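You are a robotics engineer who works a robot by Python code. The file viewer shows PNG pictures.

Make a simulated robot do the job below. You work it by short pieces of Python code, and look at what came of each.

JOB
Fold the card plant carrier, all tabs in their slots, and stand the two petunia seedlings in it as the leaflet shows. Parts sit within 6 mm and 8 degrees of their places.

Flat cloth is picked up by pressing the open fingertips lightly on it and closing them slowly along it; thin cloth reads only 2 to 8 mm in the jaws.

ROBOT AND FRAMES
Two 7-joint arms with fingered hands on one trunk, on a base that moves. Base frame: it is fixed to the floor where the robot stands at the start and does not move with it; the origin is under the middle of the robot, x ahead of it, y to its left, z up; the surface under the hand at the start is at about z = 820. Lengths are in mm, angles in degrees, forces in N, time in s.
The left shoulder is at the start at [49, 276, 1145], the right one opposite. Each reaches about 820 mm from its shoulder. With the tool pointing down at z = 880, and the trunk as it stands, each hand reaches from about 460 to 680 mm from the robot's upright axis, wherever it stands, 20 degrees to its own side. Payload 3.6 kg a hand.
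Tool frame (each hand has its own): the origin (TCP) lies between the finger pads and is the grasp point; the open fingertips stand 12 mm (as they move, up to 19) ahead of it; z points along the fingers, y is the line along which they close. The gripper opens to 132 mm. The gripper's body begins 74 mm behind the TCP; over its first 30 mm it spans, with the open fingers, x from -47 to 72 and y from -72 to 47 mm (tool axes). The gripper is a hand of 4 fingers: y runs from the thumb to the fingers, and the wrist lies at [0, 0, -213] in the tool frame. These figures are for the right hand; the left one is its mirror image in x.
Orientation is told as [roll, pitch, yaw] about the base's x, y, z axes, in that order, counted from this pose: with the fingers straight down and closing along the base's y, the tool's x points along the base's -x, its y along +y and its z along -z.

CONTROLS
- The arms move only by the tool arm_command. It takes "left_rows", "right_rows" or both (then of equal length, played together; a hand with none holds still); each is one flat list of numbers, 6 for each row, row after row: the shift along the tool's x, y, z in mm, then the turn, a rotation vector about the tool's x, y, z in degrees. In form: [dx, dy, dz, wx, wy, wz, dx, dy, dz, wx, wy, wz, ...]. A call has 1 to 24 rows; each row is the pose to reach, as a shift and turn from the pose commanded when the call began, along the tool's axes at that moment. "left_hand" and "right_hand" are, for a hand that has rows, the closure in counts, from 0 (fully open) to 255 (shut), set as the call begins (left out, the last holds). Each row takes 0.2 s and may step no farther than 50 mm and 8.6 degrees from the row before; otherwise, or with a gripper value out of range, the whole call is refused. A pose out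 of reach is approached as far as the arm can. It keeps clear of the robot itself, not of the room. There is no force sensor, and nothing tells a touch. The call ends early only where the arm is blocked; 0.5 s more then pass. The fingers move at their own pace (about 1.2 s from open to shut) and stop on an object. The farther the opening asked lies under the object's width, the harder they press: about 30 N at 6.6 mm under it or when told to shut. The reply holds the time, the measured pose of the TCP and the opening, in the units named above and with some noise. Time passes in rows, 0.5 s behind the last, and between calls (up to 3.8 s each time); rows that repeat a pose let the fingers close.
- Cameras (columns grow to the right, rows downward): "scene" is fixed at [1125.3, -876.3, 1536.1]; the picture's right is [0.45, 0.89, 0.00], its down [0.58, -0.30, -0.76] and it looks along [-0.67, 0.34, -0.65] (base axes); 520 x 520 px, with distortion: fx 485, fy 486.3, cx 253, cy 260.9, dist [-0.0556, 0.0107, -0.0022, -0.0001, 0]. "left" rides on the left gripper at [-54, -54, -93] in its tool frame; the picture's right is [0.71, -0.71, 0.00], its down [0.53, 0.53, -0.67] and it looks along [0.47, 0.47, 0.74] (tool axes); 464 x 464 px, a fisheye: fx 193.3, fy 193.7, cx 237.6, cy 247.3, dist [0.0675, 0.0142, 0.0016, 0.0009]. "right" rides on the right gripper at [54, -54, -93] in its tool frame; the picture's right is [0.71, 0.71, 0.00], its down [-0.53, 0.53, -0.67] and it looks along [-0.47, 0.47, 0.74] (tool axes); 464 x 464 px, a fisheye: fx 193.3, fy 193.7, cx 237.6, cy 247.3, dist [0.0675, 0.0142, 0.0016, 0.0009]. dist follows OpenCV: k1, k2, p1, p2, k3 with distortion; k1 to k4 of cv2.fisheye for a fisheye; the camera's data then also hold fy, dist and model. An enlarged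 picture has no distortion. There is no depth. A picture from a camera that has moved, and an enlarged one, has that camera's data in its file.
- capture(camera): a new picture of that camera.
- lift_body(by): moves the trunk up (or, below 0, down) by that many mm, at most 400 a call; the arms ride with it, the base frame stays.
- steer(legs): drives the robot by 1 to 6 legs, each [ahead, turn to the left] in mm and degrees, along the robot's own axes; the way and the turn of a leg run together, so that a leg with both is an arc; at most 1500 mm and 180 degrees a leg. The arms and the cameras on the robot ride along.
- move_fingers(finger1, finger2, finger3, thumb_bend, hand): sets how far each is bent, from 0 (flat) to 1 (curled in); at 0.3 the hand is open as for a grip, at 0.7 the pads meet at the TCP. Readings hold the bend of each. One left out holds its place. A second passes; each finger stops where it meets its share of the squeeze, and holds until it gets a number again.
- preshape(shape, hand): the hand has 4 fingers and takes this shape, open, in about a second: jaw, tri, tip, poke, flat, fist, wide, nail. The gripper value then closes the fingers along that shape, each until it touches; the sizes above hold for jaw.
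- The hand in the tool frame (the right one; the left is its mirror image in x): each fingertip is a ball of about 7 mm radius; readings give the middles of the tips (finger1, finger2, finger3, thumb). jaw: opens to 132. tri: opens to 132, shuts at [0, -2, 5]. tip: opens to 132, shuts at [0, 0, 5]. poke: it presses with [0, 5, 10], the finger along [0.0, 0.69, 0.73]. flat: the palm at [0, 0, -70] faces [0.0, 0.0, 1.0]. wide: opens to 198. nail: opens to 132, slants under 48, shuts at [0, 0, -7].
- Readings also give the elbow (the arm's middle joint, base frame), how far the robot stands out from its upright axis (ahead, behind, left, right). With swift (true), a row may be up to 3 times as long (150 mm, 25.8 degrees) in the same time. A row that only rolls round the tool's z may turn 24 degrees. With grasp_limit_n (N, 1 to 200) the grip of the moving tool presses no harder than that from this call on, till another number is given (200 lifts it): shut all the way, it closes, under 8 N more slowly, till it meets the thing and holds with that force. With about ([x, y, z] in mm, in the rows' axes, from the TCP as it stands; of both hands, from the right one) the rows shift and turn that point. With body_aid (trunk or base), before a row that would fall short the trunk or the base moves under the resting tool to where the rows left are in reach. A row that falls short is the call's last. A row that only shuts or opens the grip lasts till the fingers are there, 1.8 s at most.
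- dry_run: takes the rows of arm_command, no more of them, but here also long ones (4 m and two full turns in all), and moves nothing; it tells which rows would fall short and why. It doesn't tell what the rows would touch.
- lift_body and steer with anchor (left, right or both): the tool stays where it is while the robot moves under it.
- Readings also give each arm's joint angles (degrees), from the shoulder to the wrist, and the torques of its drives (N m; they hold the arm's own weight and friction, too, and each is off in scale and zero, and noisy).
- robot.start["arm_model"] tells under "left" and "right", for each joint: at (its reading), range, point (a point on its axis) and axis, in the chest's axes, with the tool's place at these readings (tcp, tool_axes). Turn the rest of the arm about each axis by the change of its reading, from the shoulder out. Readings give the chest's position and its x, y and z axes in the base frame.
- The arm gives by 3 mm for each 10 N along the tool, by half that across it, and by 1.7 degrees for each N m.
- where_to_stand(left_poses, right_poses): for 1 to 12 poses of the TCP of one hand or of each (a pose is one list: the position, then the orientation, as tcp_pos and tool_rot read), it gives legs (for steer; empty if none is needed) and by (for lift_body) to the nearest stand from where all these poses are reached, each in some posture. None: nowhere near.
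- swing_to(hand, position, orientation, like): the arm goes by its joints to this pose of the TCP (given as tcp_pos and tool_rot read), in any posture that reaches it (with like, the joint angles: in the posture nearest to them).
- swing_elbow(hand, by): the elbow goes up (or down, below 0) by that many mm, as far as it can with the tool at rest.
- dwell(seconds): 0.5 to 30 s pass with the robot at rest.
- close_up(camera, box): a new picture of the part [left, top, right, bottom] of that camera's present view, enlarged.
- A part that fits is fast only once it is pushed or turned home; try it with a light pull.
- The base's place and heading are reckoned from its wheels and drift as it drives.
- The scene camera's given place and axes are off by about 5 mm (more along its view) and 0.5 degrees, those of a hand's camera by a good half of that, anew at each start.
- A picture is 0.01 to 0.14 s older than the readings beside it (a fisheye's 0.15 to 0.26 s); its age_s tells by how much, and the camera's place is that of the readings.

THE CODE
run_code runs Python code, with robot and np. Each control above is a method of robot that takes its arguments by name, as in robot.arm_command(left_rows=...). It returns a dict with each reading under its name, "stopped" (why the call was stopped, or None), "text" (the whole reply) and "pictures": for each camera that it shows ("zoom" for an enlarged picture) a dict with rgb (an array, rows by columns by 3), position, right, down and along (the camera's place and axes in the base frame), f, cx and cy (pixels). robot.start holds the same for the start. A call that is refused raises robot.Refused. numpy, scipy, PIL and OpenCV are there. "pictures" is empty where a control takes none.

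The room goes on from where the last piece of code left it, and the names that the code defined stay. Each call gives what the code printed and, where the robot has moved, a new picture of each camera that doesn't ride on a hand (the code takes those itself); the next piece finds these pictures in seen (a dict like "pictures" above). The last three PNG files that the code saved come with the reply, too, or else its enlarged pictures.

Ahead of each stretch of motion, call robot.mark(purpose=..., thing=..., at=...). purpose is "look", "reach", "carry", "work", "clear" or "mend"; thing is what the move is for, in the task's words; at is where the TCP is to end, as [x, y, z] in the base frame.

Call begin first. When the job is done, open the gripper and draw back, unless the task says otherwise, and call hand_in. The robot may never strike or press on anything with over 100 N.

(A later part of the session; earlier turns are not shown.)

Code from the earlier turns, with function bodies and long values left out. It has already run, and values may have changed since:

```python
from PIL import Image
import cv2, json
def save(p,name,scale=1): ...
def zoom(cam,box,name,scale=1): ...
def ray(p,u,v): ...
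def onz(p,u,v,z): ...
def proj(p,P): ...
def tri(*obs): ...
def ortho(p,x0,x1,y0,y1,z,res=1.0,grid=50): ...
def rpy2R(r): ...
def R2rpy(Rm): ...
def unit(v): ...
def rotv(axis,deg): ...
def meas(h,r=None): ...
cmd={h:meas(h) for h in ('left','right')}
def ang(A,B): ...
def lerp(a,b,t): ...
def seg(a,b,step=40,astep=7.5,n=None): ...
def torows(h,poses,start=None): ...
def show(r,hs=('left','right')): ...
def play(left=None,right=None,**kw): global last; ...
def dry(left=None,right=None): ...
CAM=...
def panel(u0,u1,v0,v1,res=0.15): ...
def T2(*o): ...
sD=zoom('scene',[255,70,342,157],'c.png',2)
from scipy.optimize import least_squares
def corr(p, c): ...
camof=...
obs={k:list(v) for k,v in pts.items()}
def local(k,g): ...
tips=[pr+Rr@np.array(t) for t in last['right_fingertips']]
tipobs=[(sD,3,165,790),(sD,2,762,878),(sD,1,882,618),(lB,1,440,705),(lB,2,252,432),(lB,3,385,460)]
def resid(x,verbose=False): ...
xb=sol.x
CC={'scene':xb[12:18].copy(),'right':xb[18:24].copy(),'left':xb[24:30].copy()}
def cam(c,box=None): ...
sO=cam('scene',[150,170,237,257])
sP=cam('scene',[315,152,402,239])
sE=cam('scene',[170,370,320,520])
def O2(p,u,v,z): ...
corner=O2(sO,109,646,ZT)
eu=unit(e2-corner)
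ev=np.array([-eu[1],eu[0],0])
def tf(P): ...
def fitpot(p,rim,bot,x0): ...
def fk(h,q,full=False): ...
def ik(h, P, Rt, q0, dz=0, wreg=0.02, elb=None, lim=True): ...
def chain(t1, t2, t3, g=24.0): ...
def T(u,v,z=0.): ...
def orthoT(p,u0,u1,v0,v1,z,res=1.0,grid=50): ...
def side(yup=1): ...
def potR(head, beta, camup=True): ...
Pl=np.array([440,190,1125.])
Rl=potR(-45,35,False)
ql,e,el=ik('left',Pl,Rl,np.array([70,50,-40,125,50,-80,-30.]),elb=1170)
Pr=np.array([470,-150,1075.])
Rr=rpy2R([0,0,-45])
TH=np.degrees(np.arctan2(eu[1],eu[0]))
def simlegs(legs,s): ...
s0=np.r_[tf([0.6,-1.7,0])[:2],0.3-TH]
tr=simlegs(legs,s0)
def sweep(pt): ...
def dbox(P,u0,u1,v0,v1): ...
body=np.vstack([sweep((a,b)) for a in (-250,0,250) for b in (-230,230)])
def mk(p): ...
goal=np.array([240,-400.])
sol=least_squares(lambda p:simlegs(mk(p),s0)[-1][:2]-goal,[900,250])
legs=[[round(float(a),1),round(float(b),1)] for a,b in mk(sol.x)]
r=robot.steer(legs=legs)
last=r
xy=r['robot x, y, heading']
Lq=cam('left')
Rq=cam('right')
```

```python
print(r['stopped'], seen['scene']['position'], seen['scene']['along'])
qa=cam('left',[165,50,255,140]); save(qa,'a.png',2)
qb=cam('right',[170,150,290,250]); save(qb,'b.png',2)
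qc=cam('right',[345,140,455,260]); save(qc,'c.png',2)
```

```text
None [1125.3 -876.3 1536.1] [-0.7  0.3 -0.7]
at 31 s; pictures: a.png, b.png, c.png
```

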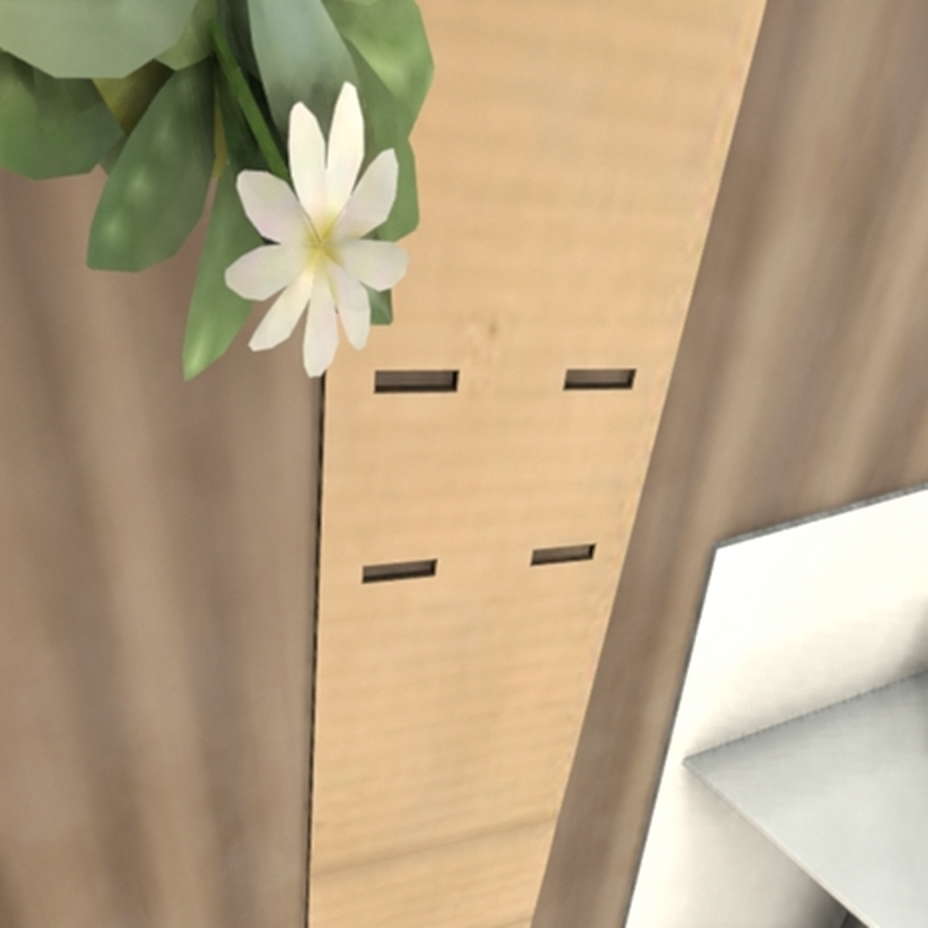

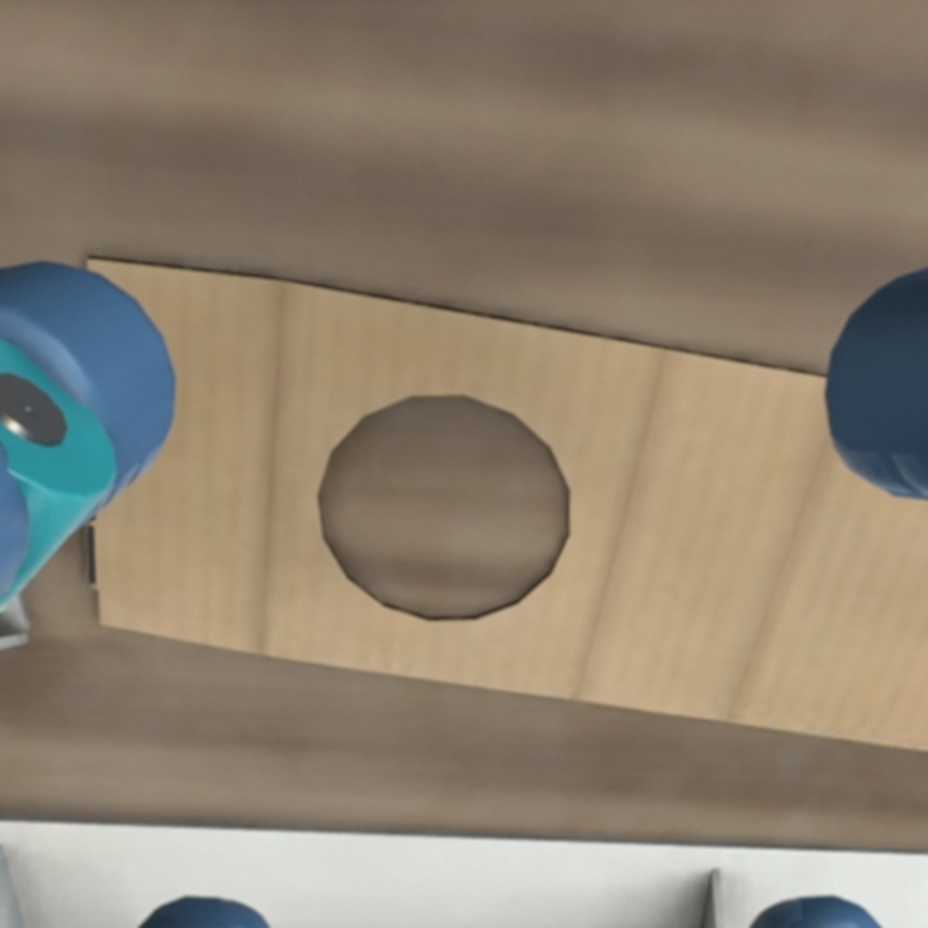

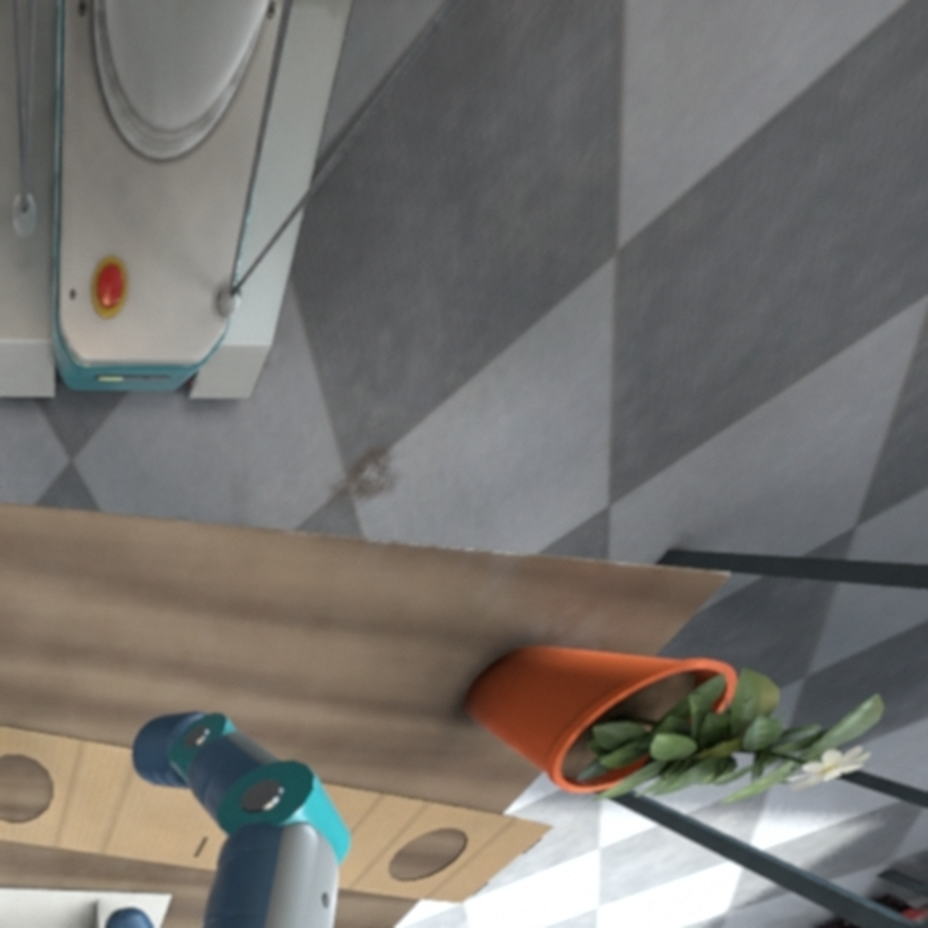

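```python
CC0={k:v.copy() for k,v in CC.items()}
obs2=[(qa,'left',k,u,v) for k,(u,v) in dict(slAS=(375,382),slAN=(634,379),slBS=(363,574),slBN=(594,552),f1S=(311,872),f1N=(553,820)).items()]
obs2+=[(qb,'right',k,u,v) for k,(u,v) in dict(f_endS=(88,259),f3S=(284,281),f2S=(665,350),f_endN=(101,623),f3N=(262,654),f2N=(578,699),f1N=(733,720)).items()]
obs2+=[(qc,'right',k,u,v) for k,(u,v) in dict(n_endS=(551,826),n_endN=(465,902)).items()]
PIV=np.array([400,-650,0.])
def Gap(g,P): return PIV+rotv([0,0,1],g[2])@(np.array(P)-PIV)+[g[0],g[1],0]
def resid2(x,verbose=False):
    r=list(resid(x[:30],False)); C={'scene':x[12:18],'right':x[18:24],'left':x[24:30]}; g=x[30:33]
    ca,sa=np.cos(np.radians(x[2])),np.sin(np.radians(x[2]))
    def pe(p,c,P,u,v,n):
        # every picture has its own small reading noise
        q=corr(p,C[c]-CC0[c]); e=proj(q,P)[0]-[(u-.5)/2,(v-.5)/2]
        if verbose: print(n,c,e)
        return list(e/1.5)
    for p,c,k,u,v in obs2:
        l=local(k,x[4:12]); P=Gap(g,[x[0]+ca*l[0]-sa*l[1],x[1]+sa*l[0]+ca*l[1],x[3]]); r+=pe(p,c,P,u,v,k)
    cn=np.r_[x[33:35],x[3]-3]; r+=pe(sO,'scene',cn,109,646,'corner'); r+=pe(qc,'right',Gap(g,cn),729,573,'corner')
    fl=x[35:38]; r+=pe(sO,'scene',fl,427,135,'fl'); r+=pe(qa,'left',Gap(g,fl),322,243,'fl'); r+=pe(qc,'right',Gap(g,fl),830,767,'fl')
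    return np.array(r)
s2=least_squares(resid2,np.r_[xb,0,0,0,corner[:2],296,-606,995]); x2=s2.x
np.set_printoptions(precision=2)
print(x2[:4],x2[4:12]); print(x2[12:30].reshape(3,6)); print('drift',x2[30:33],'corner',x2[33:35],'flower',x2[35:]); resid2(x2,True); print(s2.cost)
print('sd',np.sqrt(np.diag(np.linalg.inv(s2.jac.T@s2.jac)))[[0,1,2,3,4,5,6,7,8,30,31,32]])
np.set_printoptions(precision=1)
```

```text
[ 480.32 -484.98  -18.22  822.23] [ 57.67 121.71 171.88 271.36 319.47  54.72  22.37  43.81]
[[ 0.19  1.17  4.83 -0.51  0.22  0.09]
 [ 2.02  0.72 -1.2  -0.11  0.14 -0.05]
 [-1.72  2.99  1.21 -0.04 -0.22 -0.05]]
drift [34.35 -6.3  -5.06] corner [ 177.58 -646.13] flower [ 295.81 -605.98  995.21]
slAS left [-0.14 -0.49]
slAN left [-1.02  0.47]
slBS left [-0.31 -0.14]
slBN left [-0.8  -0.09]
f1S left [-0.08  1.4 ]
f1N left [ 1.64 -1.03]
f_endS right [1.16 0.23]
f3S right [0.12 0.36]
f2S right [ 0.18 -0.59]
f_endN right [0.85 0.1 ]
f3N right [-0.03 -0.1 ]
f2N right [-0.66 -0.28]
f1N right [-2.15  0.  ]
n_endS right [1.43 0.08]
n_endN right [-1.41  0.35]
corner scene [0.23 0.17]
corner right [ 0.47 -0.11]
fl scene [-0.46  0.  ]
fl left [ 0.27 -0.03]
fl right [-0.35 -0.33]
18.526914736562922
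sd [0.74 1.32 0.14 1.29 0.26 0.54 0.74 1.11 1.3  1.21 1.61 0.11]
at 31 s; pictures: none, as the robot has not moved
```

```python
CC={'scene':x2[12:18].copy(),'right':x2[18:24].copy(),'left':x2[24:30].copy()}
G=x2[30:33].copy(); ZT=819.5
def d_(p,c): return corr(p,CC[c]-CC0[c])
corner_true=np.r_[x2[33:35],ZT]; e2=O2(d_(sE,'scene'),357,1039,ZT); eu_true=unit(e2-corner_true)
po,_=fitpot(d_(sO,'scene'),[(306,470),(318,430),(345,402),(385,378),(715,392),(745,430),(750,460),(722,520),(640,570),(530,588),(420,577),(340,530)],[(428,895),(450,932),(500,957),(560,964),(620,956),(680,926),(708,885)],[272,-587,100,42,28])
pp,_=fitpot(d_(sP,'scene'),[(313,470),(325,430),(360,395),(420,371),(330,520),(400,568),(480,592),(570,599),(660,586)],[(322,880),(345,922),(400,955),(470,966),(530,957),(580,925)],[385,-220,100,42,28])
def setG(g):
    global G,corner,eu,ev,TH
    G=np.array(g,float); corner=Gap(G,corner_true); eu=rotv([0,0,1],G[2])@eu_true; ev=np.array([-eu[1],eu[0],0]); TH=np.degrees(np.arctan2(eu[1],eu[0]))
setG(G)
def cam(c,box=None):
    p=robot.capture(camera=c)['pictures'][c] if box is None else robot.close_up(camera=c,box=[int(round(b)) for b in box])['pictures']['zoom']
    q=corr(p,CC[c]); q['raw']=p; q['name']=c
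    if c=='scene':
        Rz=rotv([0,0,1],G[2]); q['position']=Gap(G,q['position'])
        for k in ('right','down','along'): q[k]=Rz@q[k]
    return q
def T(u,v,z=0.): return corner+eu*u+ev*v+np.array([0,0,z-corner[2]])
def tf(P): d=np.array(P,float)-corner; return np.array([d@eu,d@ev,P[2]])
def where(r=None):
    xy=(r or last)['robot x, y, heading']; return np.r_[tf([xy[0],xy[1],0])[:2],xy[2]-TH]
orange=tf(Gap(G,[po[0],po[1],ZT])); purple=tf(Gap(G,[pp[0],pp[1],ZT])); blank0=np.r_[tf(Gap(G,[x2[0],x2[1],822.5]))[:2],x2[2]+G[2]-TH]
print('robot',where(),'orange',orange,po[2:],'purple',purple,'blank',blank0)
print('edge check',tf(O2(d_(qc,'right'),0,504,ZT)),tf(O2(d_(qc,'right'),300,532,ZT)),tf(onz(d_(Rq,'right'),100,103.5,ZT)))
for h in ('left','right'): print(h,tf(cmd[h][0]))
```

```text
robot [ 353.2 -393.2   94. ] orange [ 96.9  77.7 819.5] [97.9 40.2 27.7] purple [131.1 453.8 819.5] blank [262.3 220.9  -6.2]
edge check [499.2   0.9 819.5] [305.7   0.4 819.5] [715.1  -1.  819.5]
left [ 132.5   29.1 1126.6]
right [ 470.7   81.4 1077.5]
at 31 s; pictures: none, as the robot has not moved
```

```python
from scipy.interpolate import PchipInterpolator, CubicSpline
from scipy.spatial.transform import RotationSpline
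def spline(start,ways,step=35,astep=7.0,n=None,ease=True):
    K=[start]+list(ways)
    d=np.array([max(np.linalg.norm(b[0]-a[0])/step,ang(a[1],b[1])/astep,1e-3) for a,b in zip(K,K[1:])]); s=np.r_[0,np.cumsum(d)]
    fp=PchipInterpolator(s,np.array([k[0] for k in K]))
    def at(t):
        i=min(np.searchsorted(s,t,side='right')-1,len(d)-1); return fp(t),lerp(K[i],K[i+1],(t-s[i])/d[i])[1]
    m=n or int(np.ceil(s[-1]))+(1 if ease else 0)
    while True:
        tt=np.arange(1,m+1)/m
        if ease: tt=0.75*tt+0.25*(0.5-0.5*np.cos(np.pi*tt))
        out=[at(t*s[-1]) for t in tt]
        if all(np.linalg.norm(b[0]-a[0])<49 and ang(a[1],b[1])<8.4 for a,b in zip([start]+out,out)): return out
        m+=1
def both(lw,rw,**k):
    n=max(len(spline(cmd['left'],lw,**k)),len(spline(cmd['right'],rw,**k)))
    return dict(left=spline(cmd['left'],lw,n=n,**k),right=spline(cmd['right'],rw,n=n,**k))
def potpose(h,u,v,z,head,beta=15,roll=None):
    # the two lower fingers' pinch point at (u,v,z); head in the table frame
    Rm=potR(head+TH,beta,False)@rotv([0,0,1],roll if roll is not None else (-45 if h=='left' else 45))
    dn=-np.array([0,0,1.]); dn=unit(dn-(dn@Rm[:,2])*Rm[:,2])
    return T(u,v,z)-43*dn-5*Rm[:,2],Rm
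HP=ZT+80
hd=35; dv=np.array([np.cos(np.radians(hd)),np.sin(np.radians(hd))])
pre=potpose('left',*(orange[:2]-100*dv),HP+8,hd); gr=potpose('left',*orange[:2],HP,hd)
mid=(T(*(orange[:2]-115*dv),1075),lerp(cmd['left'],pre,0.65)[1])
def bl(a,c,b=None):
    b=blank0 if b is None else b; t=np.radians(b[2]); return b[:2]+a*np.array([np.cos(t),np.sin(t)])+c*np.array([-np.sin(t),np.cos(t)])
def down(yaw): return rpy2R([0,0,yaw+TH])
CA,CX=135,8
hov=(T(*bl(CA,CX),858),down(45+blank0[2]))
pth=both([mid,pre],[hov])
def clear_plant(h,ps,c,tips):
    m=1e9
    for p,Rm in ps:
        for t in tips:
            for w in (0,0.33,0.66,1):
                a=np.array(t,float); b=np.r_[unit(a[:2])*33,-75]; q=tf(p+Rm@(a*(1-w)+b*w))
                m=min(m,np.hypot(max(0,np.hypot(*(q[:2]-c[:2]))-48),max(0,q[2]-1003))-9)
    return m
print(len(pth['left']),'clear',clear_plant('left',pth['left'],orange,[[-85,0,-2],[0,-85,-2],[85,0,-2],[0,85,-2]]))
dry(**pth); dry(left=[mid,pre,gr],right=[hov,hov,(T(*bl(CA,CX),830),hov[1])])
```

```text
9 clear 43.45655010538666
every row is in reach
left fingertips at the last pose, as now bent (base frame): [[233.0, -688.0, 885.0], [270.0, -659.0, 997.0], [224.0, -548.0, 1016.0], [213.0, -569.0, 897.0]]
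right fingertips at the last pose, as now bent (base frame): [[612.0, -561.0, 852.0], [637.0, -502.0, 852.0], [695.0, -528.0, 852.0], [671.0, -587.0, 853.0]]
every row is in reach
left fingertips at the last pose, as now bent (base frame): [[328.0, -657.0, 877.0], [365.0, -628.0, 989.0], [319.0, -517.0, 1008.0], [308.0, -538.0, 889.0]]
right fingertips at the last pose, as now bent (base frame): [[612.0, -561.0, 824.0], [637.0, -502.0, 824.0], [695.0, -528.0, 824.0], [671.0, -587.0, 825.0]]
at 31 s; pictures: scene
```

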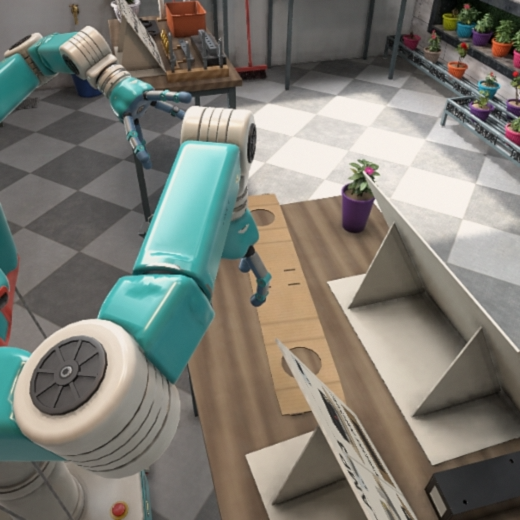

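```python
robot.mark(purpose='reach',thing='orange petunia seedling and card blank',at=[float(x) for x in gr[0]])
r=play(**pth)
r=robot.move_fingers(finger1=0.16,finger2=0.22,finger3=0.22,thumb_bend=0.16,hand='left'); last=r
print(r['left_bend'],r['left_fingertips'],r['left_shape'])
Lq=cam('left'); Rq=cam('right')
def draw(p,Ps,name,scale=2,col=(0,255,0),circ=None):
    im=np.ascontiguousarray(cv2.resize(np.asarray(p['rgb']).astype(np.uint8),None,fx=scale,fy=scale,interpolation=cv2.INTER_CUBIC))
    for P in Ps:
        uv=proj(p,P)*scale+(scale-1)/2
        if len(uv)==1: cv2.circle(im,tuple(np.round(uv[0]).astype(int).tolist()),4,(255,0,0),1,cv2.LINE_AA)
        else: cv2.polylines(im,[np.round(uv*16).astype(np.int32)],False,col,1,cv2.LINE_AA,4)
    if name: Image.fromarray(im).save(name)
    return im
def circ(u,v,z,r): return np.array([T(u+r*np.cos(t),v+r*np.sin(t),z) for t in np.linspace(0,2*np.pi,49)])
def line(a,b,n=20): return np.linspace(a,b,n)
def blanklines(b=None,z=822.5):
    f=lambda a,c: T(*bl(a,c,b),z); out=[]
    for s in (1,-1):
        out+=[line(f(-271.3,s*57.6),f(271.3,s*57.6),60)]
        for a in (121.7,171.8,271.3): out.append(line(f(s*a,-57.6),f(s*a,57.6)))
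        out.append(line(f(s*319.4,-54.7),f(s*319.4,54.7)))
        for c in (1,-1): out.append(line(f(s*22.3,c*18.5),f(s*22.3,c*43.8),4)); out.append(line(f(s*271.3,c*57.6),f(s*319.4,c*54.7),6))
    return out
draw(Lq,[circ(*orange[:2],ZT+97.9,40.2),circ(*orange[:2],ZT,27.7)],'l.png'); draw(Rq,blanklines(),'r.png');
```

```text
t 33.8 stopped None
left [ 236.8 -615.6  947.1] [ 69.4  42.8 -86.4] err [-2.7  0.3 -3.2] 0.3 gap 131.6 q [  1.7  52.5   5.7 112.6 111.3 -53.4 -99.1]
right [ 654.1 -544.   859.7] [-0.1  0.1 21.6] err [-2.   1.   1.7] 0.2 gap 77.5 q [ 87.3  12.1 -74.7  30.7  88.  -83.9   0.2]
[0.15, 0.22, 0.21, 0.07] [[-87.1, -0.1, -2.8], [0.7, 80.7, 1.0], [80.9, 0.7, 0.9], [-0.5, -87.1, -2.9]] fingers
at 35 s; pictures: scene, l.png, r.png
```

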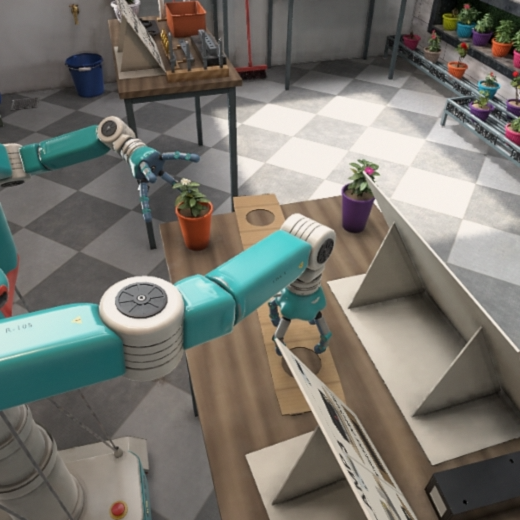

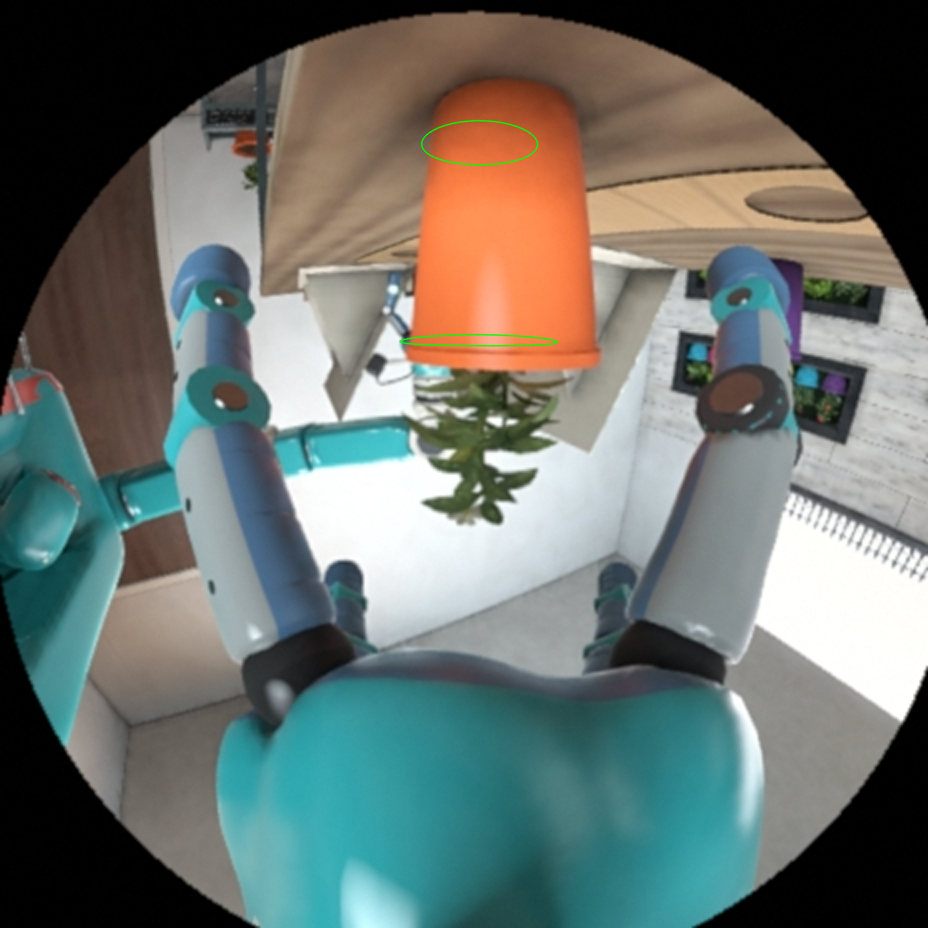

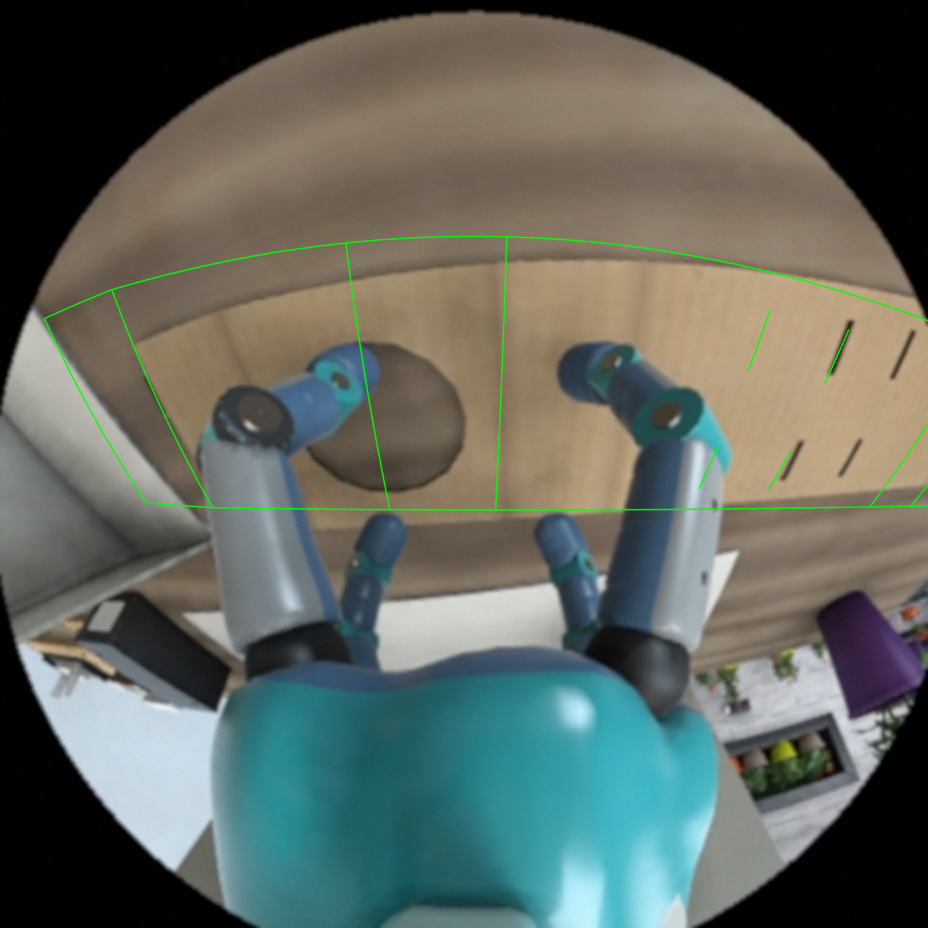

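```python
print(last['text'])
for n,p in (('qa',qa),('qb',qb),('Lq',Lq),('Rq',Rq)): print(n,p['position'],p['along'],p.get('age_s'))
for h,p in (('left',Lq),('right',Rq)):
    P,Rm=meas(h); print(h,P+Rm@CAM[h]['p'],p['raw']['position'])
print(G,corner,eu,blank0,orange,where())
Sq=cam('scene')
Ps=blanklines()+[circ(*orange[:2],ZT+97.9,40.2)]
for h in ('left','right'):
    P,Rm=meas(h); Ps+=[(P+Rm@np.array(t))[None] for t in last[h+'_fingertips']]
draw(Sq,Ps,'s.png');
```

```text
clock: 34.6
left_tcp_pos: [236.6, -615.4, 948.1]
left_tool_rot: [69.2, 42.7, -86.7]
left_finger_gap: 108.2
left_shape: fingers
left_bend: [0.15, 0.22, 0.21, 0.07]
left_fingertips: [[-87.1, -0.1, -2.8], [0.7, 80.7, 1.0], [80.9, 0.7, 0.9], [-0.5, -87.1, -2.9]]
left_joint angles: [1.9, 52.7, 5.6, 112.6, 111.2, -53.5, -98.9]
left_joint torques: [4.05, 9.28, 5.69, 0.66, 0.58, 0.29, 0.03]
left_elbow: [-75.8, -936.2, 936.5]
right_tcp_pos: [653.9, -543.7, 860.0]
right_tool_rot: [0.0, 0.0, 21.6]
right_finger_gap: 77.5
right_shape: jaw
right_bend: [0.47, 0.47, 0.47, 0.46]
right_fingertips: [[45.0, 0.6, 5.2], [0.5, 44.9, 5.5], [-45.1, 0.0, 6.1], [0.1, -45.8, 4.8]]
right_joint angles: [87.3, 12.2, -74.7, 31.1, 88.0, -83.9, 0.4]
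right_joint torques: [14.84, 4.96, 3.04, -0.24, 0.09, -0.05, 0.0]
right_elbow: [730.8, -821.4, 1106.7]
trunk travel left (down, up): [-400.0, 276.0]
robot x, y, heading: [430.7, -1114.5, 77.0]
stands out: [669.0, 250.0, 606.0, 347.0]
chest position: [433.1, -1107.7, 1121.0]
chest axes: [[0.2293, 0.9726, -0.0393], [-0.9733, 0.2294, 0.0], [0.009, 0.0383, 0.9992]]
qa [ 231.4 -657.5 1136.6] [ 1.   0.1 -0. ] 0.242
qb [ 669.2 -770.5 1171.3] [ 0.1  0.7 -0.7] 0.239
Lq [ 133.1 -651.3  903.4] [0.8 0.3 0.5] 0.225
Rq [ 622.  -613.8  952.4] [ 0.3  0.6 -0.7] 0.255
left [ 132.3 -649.3  898.7] [ 132.8 -649.6  900.2]
right [ 623.6 -613.8  953. ] [ 624.  -614.4  951. ]
[34.4 -6.3 -5.1] [ 213.1 -632.8  819.5] [ 1.  -0.3  0. ] [262.3 220.9  -6.2] [ 96.9  77.7 819.5] [ 349.8 -396.2   94.1]
at 35 s; pictures: s.png
```

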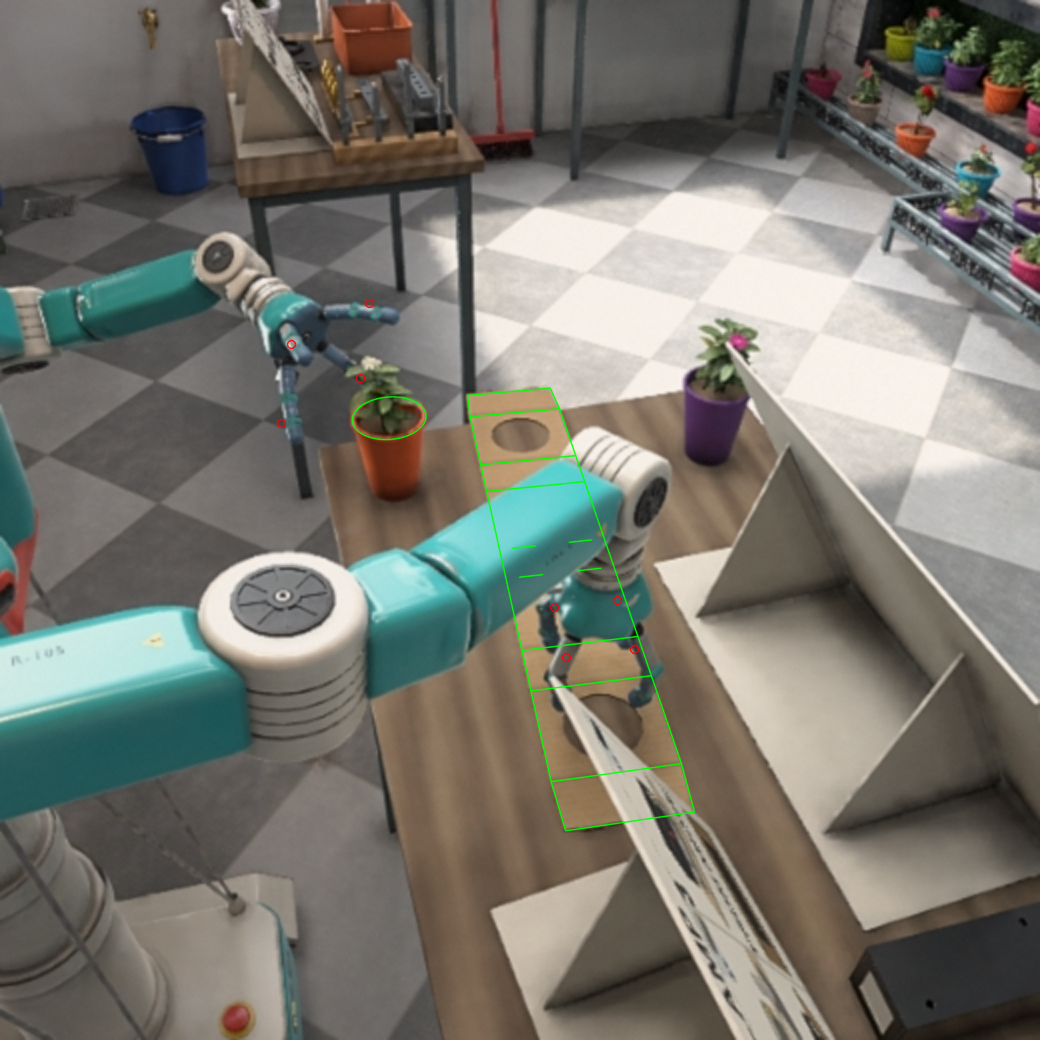

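```python
ra=cam('right',[55,115,265,275]); save(ra,'a.png',2)
rb=cam('right',[375,145,463,250]); save(rb,'b.png',2)
la=cam('left',[170,20,340,200]); save(la,'c.png',2)
```

```text
at 35 s; pictures: a.png, b.png, c.png
```

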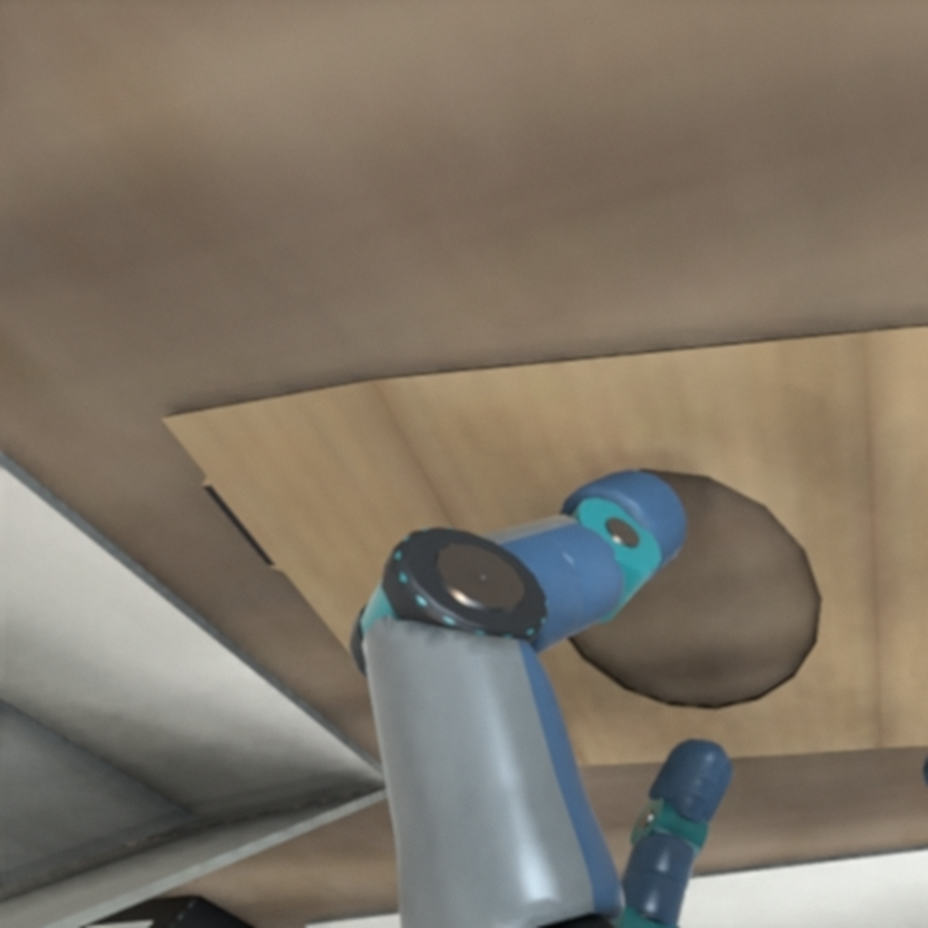

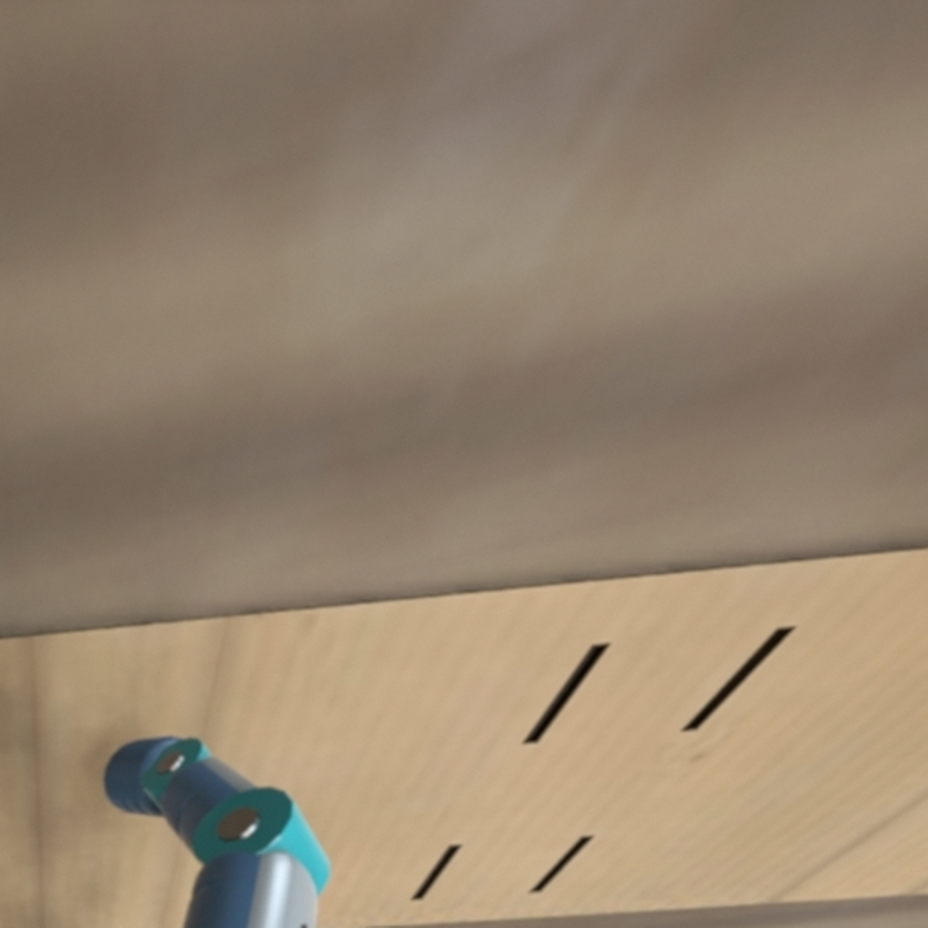

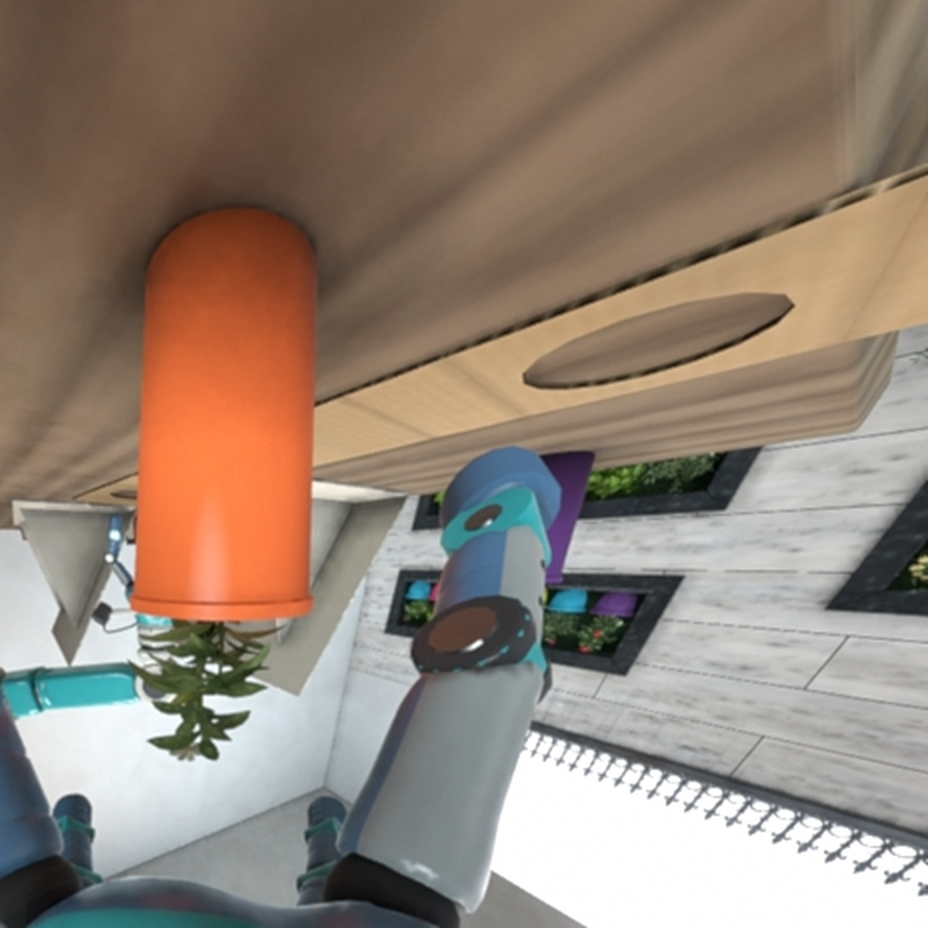

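```python
sa=cam('scene',[125,140,212,227]); save(sa,'a.png',2)
sb=cam('scene',[258,280,345,367]); save(sb,'b.png',2)
lb=cam('left',[290,70,440,150]); save(lb,'c.png',2)
```

```text
at 35 s; pictures: a.png, b.png, c.png
```

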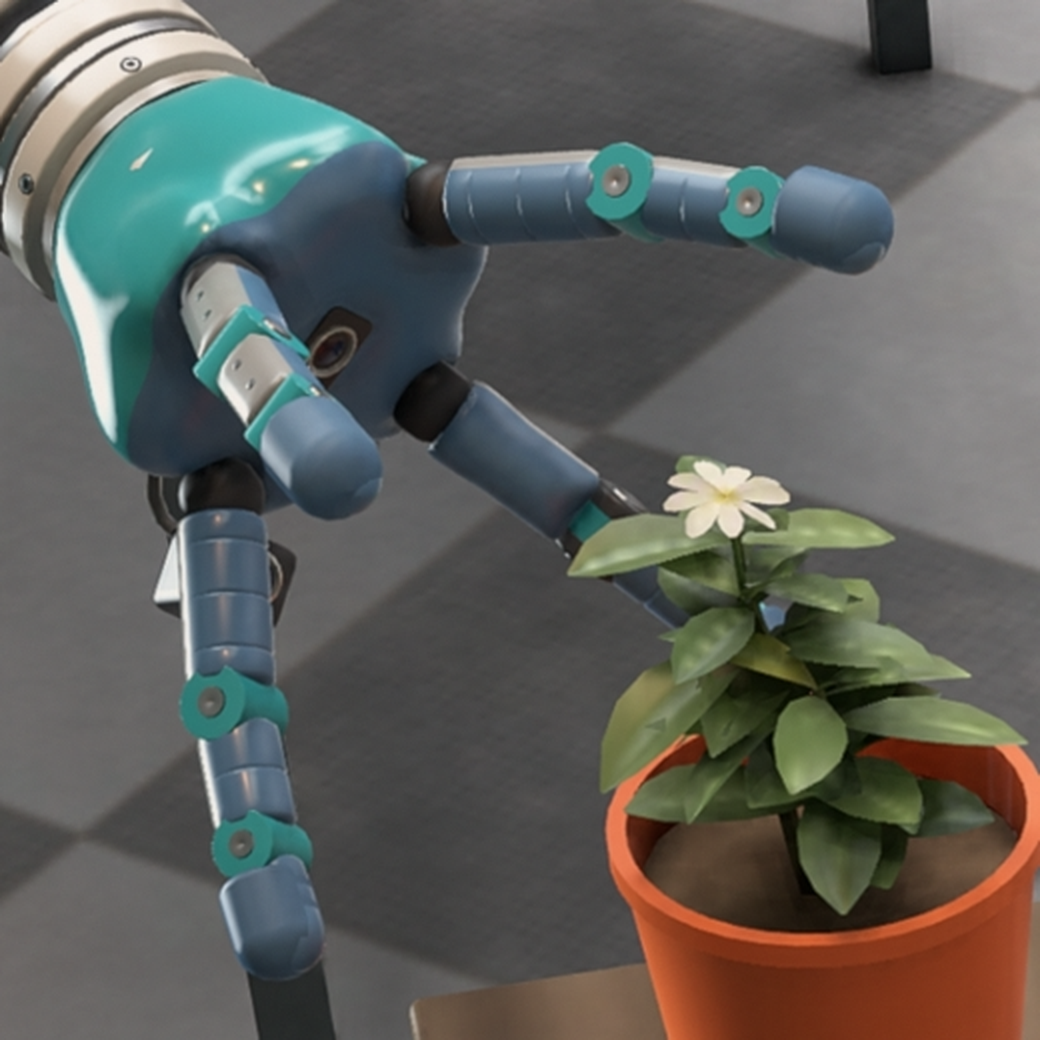

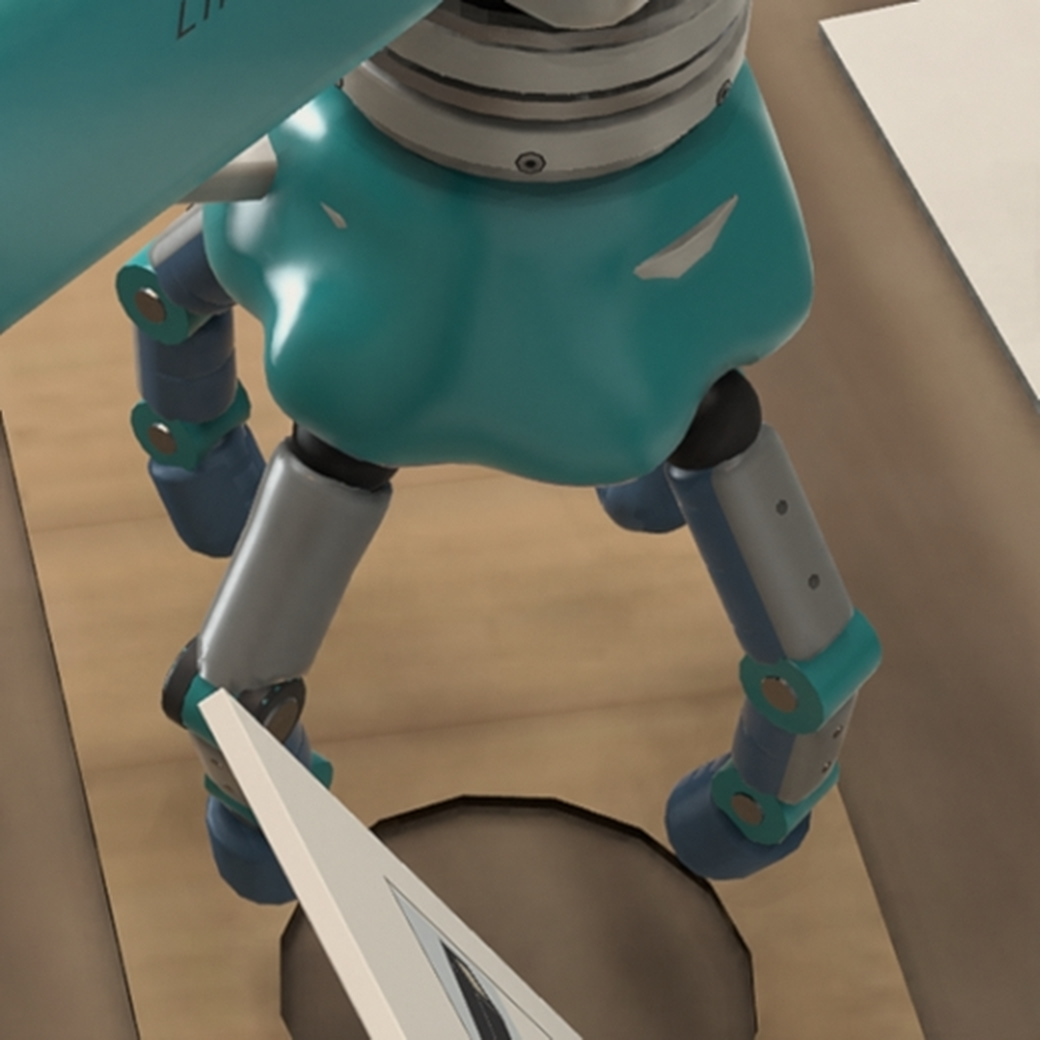

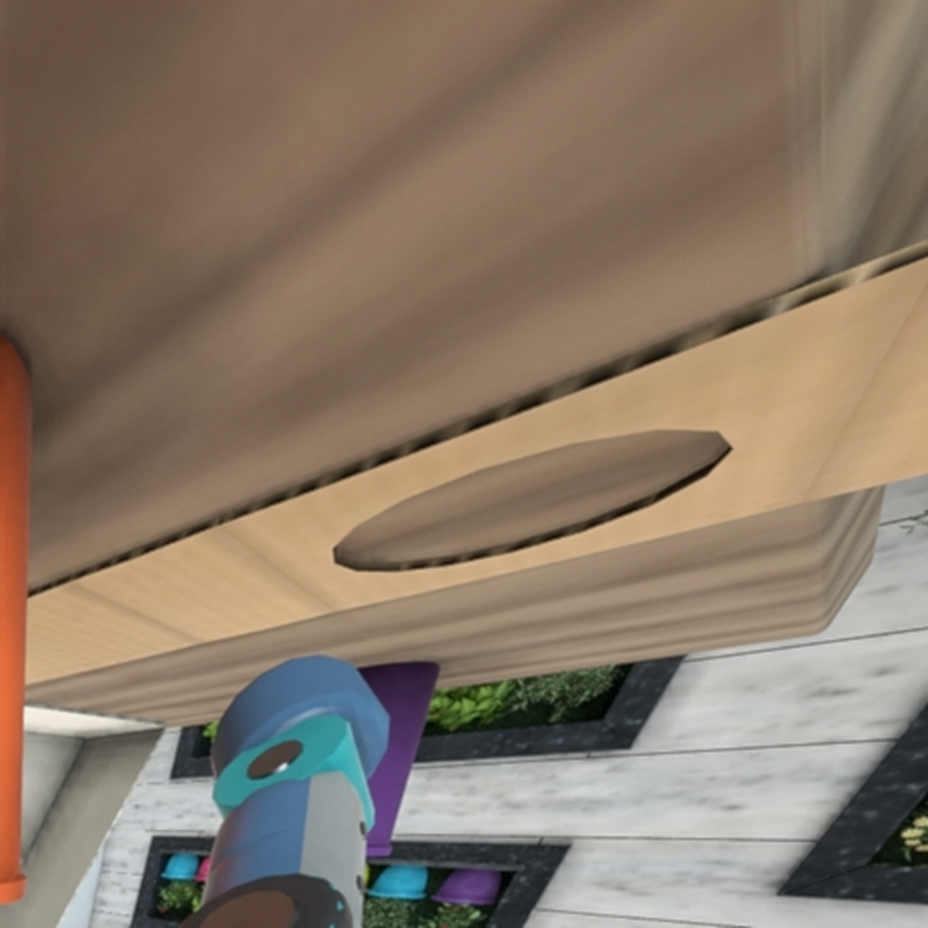

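```python
def rawof(p,c,C): return p['raw'] if 'raw' in p else (corr(p,-C[c]) if C else p)
OB=[]  # (raw picture, camera, epoch, key, u, v, sigma)
for k,ol in obs.items():
    for p,u,v in ol: OB.append((p,camof[id(p)],0,k,u,v,1.5))
for p,i,u,v in tipobs: OB.append((p,camof[id(p)],0,('tip','right',tips[i]),u,v,6 if p is sD else 4))
for p,c,k,u,v in obs2: OB.append((rawof(p,c,CC0),c,1,k,u,v,1.5))
OB+=[(rawof(sO,'scene',CC0),'scene',0,'corner',109,646,1.5),(rawof(qc,'right',CC0),'right',1,'corner',729,573,1.5),
     (rawof(sO,'scene',CC0),'scene',0,'fl',427,135,1.5),(rawof(qa,'left',CC0),'left',1,'fl',322,243,1.5),(rawof(qc,'right',CC0),'right',1,'fl',830,767,1.5),(la['raw'],'left',2,'fl',192,757,2.5)]
for p,c,d in ((ra,'right',dict(f_endS=(163,417),f3S=(374,381),f2S=(866,334),f2N=(880,747))),
              (rb,'right',dict(slBS=(602,645),slAS=(787,628),slBN=(418,898),slAN=(537,891),f1S=(228,617),f2S=(30,636),n1N=(772,902))),
              (lb,'left',dict(n2S=(215,524),n2N=(337,611),n1N=(205,641),n3N=(805,496)))):
    for k,(u,v) in d.items(): OB.append((p['raw'],c,2,k,u,v,1.5 if c=='right' else 2.5))
def tipsW(h,r=None):
    r=r or last; P,Rm=meas(h,r); return [P+Rm@np.array(t) for t in r[h+'_fingertips']]
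tl,trr=tipsW('left'),tipsW('right')
for i,u,v in ((2,845,222),(1,333,470),(0,275,930)): OB.append((sa['raw'],'scene',2,('tip','left',tl[i]),u,v,4))
for i,u,v in ((0,222,508),(1,645,485),(2,718,830),(3,262,853)): OB.append((sb['raw'],'scene',2,('tip','right',trr[i]),u,v,4))
def Ginv(g,P): return PIV+rotv([0,0,1],-g[2])@(np.array(P)-[g[0],g[1],0]-PIV)
EP=[(c,e) for e in range(3) for c in ('left','right')]
def res3(x,verbose=False):
    C={'scene':x[12:18],'right':x[18:24],'left':x[24:30]}; Gs=[np.zeros(3),x[30:33],x[38:41]]; N={k:x[41+6*i:47+6*i] for i,k in enumerate(EP)}
    ca,sa_=np.cos(np.radians(x[2])),np.sin(np.radians(x[2])); r=[]; cache={}
    for p,c,e,k,u,v,s in OB:
        if isinstance(k,tuple): P=Ginv(Gs[e],k[2]+N[(k[1],e)][:3])
        elif k=='corner': P=np.r_[x[33:35],x[3]-3]
        elif k=='fl': P=x[35:38]
        else: l=local(k,x[4:12]); P=np.array([x[0]+ca*l[0]-sa_*l[1],x[1]+sa_*l[0]+ca*l[1],x[3]])
        if id(p) not in cache: cache[id(p)]=corr(p,C[c] if c=='scene' else C[c]+np.r_[0,0,0,N[(c,e)][3:]])
        if c!='scene': P=Gap(Gs[e],P)-N[(c,e)][:3]
        er=proj(cache[id(p)],P)[0]-[(u-.5)/2,(v-.5)/2]; r+=list(er/s)
        if verbose and (np.abs(er).max()>1.5*s or e==2): print(e,c,k if isinstance(k,str) else k[:2],er)
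    r+=list(C['scene']/[4,4,8,.4,.4,.4])+list(C['right']/[2.5,2.5,4,.3,.3,.3])+list(C['left']/[2.5,2.5,4,.3,.3,.3])
    for k in EP: r+=list(N[k]/([3,3,3,.6,.6,.6] if k==('left',0) else [1.5,1.5,1.5,.3,.3,.3] if k[1]==1 else [.7,.7,.7,.15,.15,.15]))
    return np.array(r)
s3=least_squares(res3,np.r_[x2,0,0,0,np.zeros(36)]); x3=s3.x
np.set_printoptions(precision=2)
print(x3[:4],x3[4:12]); print(x3[12:30].reshape(3,6)); print('G1',x3[30:33],'G2',x3[38:41],'corner',x3[33:35]); print(x3[41:].reshape(6,6)); res3(x3,True); print(s3.cost)
print('sd',np.sqrt(np.diag(np.linalg.inv(s3.jac.T@s3.jac)))[[0,1,2,3,4,5,6,7,8,38,39,40]])
np.set_printoptions(precision=1)
```

```text
[ 478.85 -483.31  -18.24  821.65] [ 57.57 121.59 171.67 271.08 319.13  54.68  22.3   43.62]
[[ 1.23  0.8   8.51 -0.48  0.21  0.11]
 [ 3.63  1.2  -1.02 -0.13  0.23  0.06]
 [-0.45 -0.06  1.5  -0.05 -0.27  0.04]]
G1 [34.29 -7.17 -5.15] G2 [-1.06  0.77 -0.19] corner [ 176.2  -644.04]
[[-1.41  0.97 -1.18 -0.17 -0.04  0.17]
 [ 0.09 -0.1  -0.26  0.02 -0.04 -0.01]
 [-0.32 -0.32 -0.   -0.07 -0.01 -0.22]
 [ 0.32  0.32 -1.29  0.07 -0.1   0.02]
 [ 0.    0.02  0.17  0.02 -0.06  0.06]
 [-0.   -0.02  0.49 -0.07  0.12  0.02]]
2 left fl [-2.33 -3.66]
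2 right f_endS [0.22 0.51]
2 right f3S [-0.32  0.1 ]
2 right f2S [-0.71 -0.39]
2 right f2N [0.59 0.65]
2 right slBS [ 0.15 -0.48]
2 right slAS [ 0.31 -0.36]
2 right slBN [-0.15  0.75]
2 right slAN [-0.34  0.54]
2 right f1S [0.67 0.28]
2 right f2S [0.79 0.44]
2 right n1N [0.01 0.39]
2 left n2S [ 2.44 -0.6 ]
2 left n2N [-0.4  -0.38]
2 left n1N [-0.42  0.36]
2 left n3N [-0.51  1.35]
2 scene ('tip', 'left') [-1.99  5.17]
2 scene ('tip', 'left') [ 0.43 -2.63]
2 scene ('tip', 'left') [2.78 0.85]
2 scene ('tip', 'right') [6.07 1.55]
2 scene ('tip', 'right') [-4.47  3.6 ]
2 scene ('tip', 'right') [-4.77 -4.15]
2 scene ('tip', 'right') [ 6.19 -5.32]
30.877000962490758
sd [1.29 1.34 0.16 1.24 0.2  0.44 0.55 0.82 0.94 1.63 1.48 0.18]
at 35 s; pictures: none, as the robot has not moved
```

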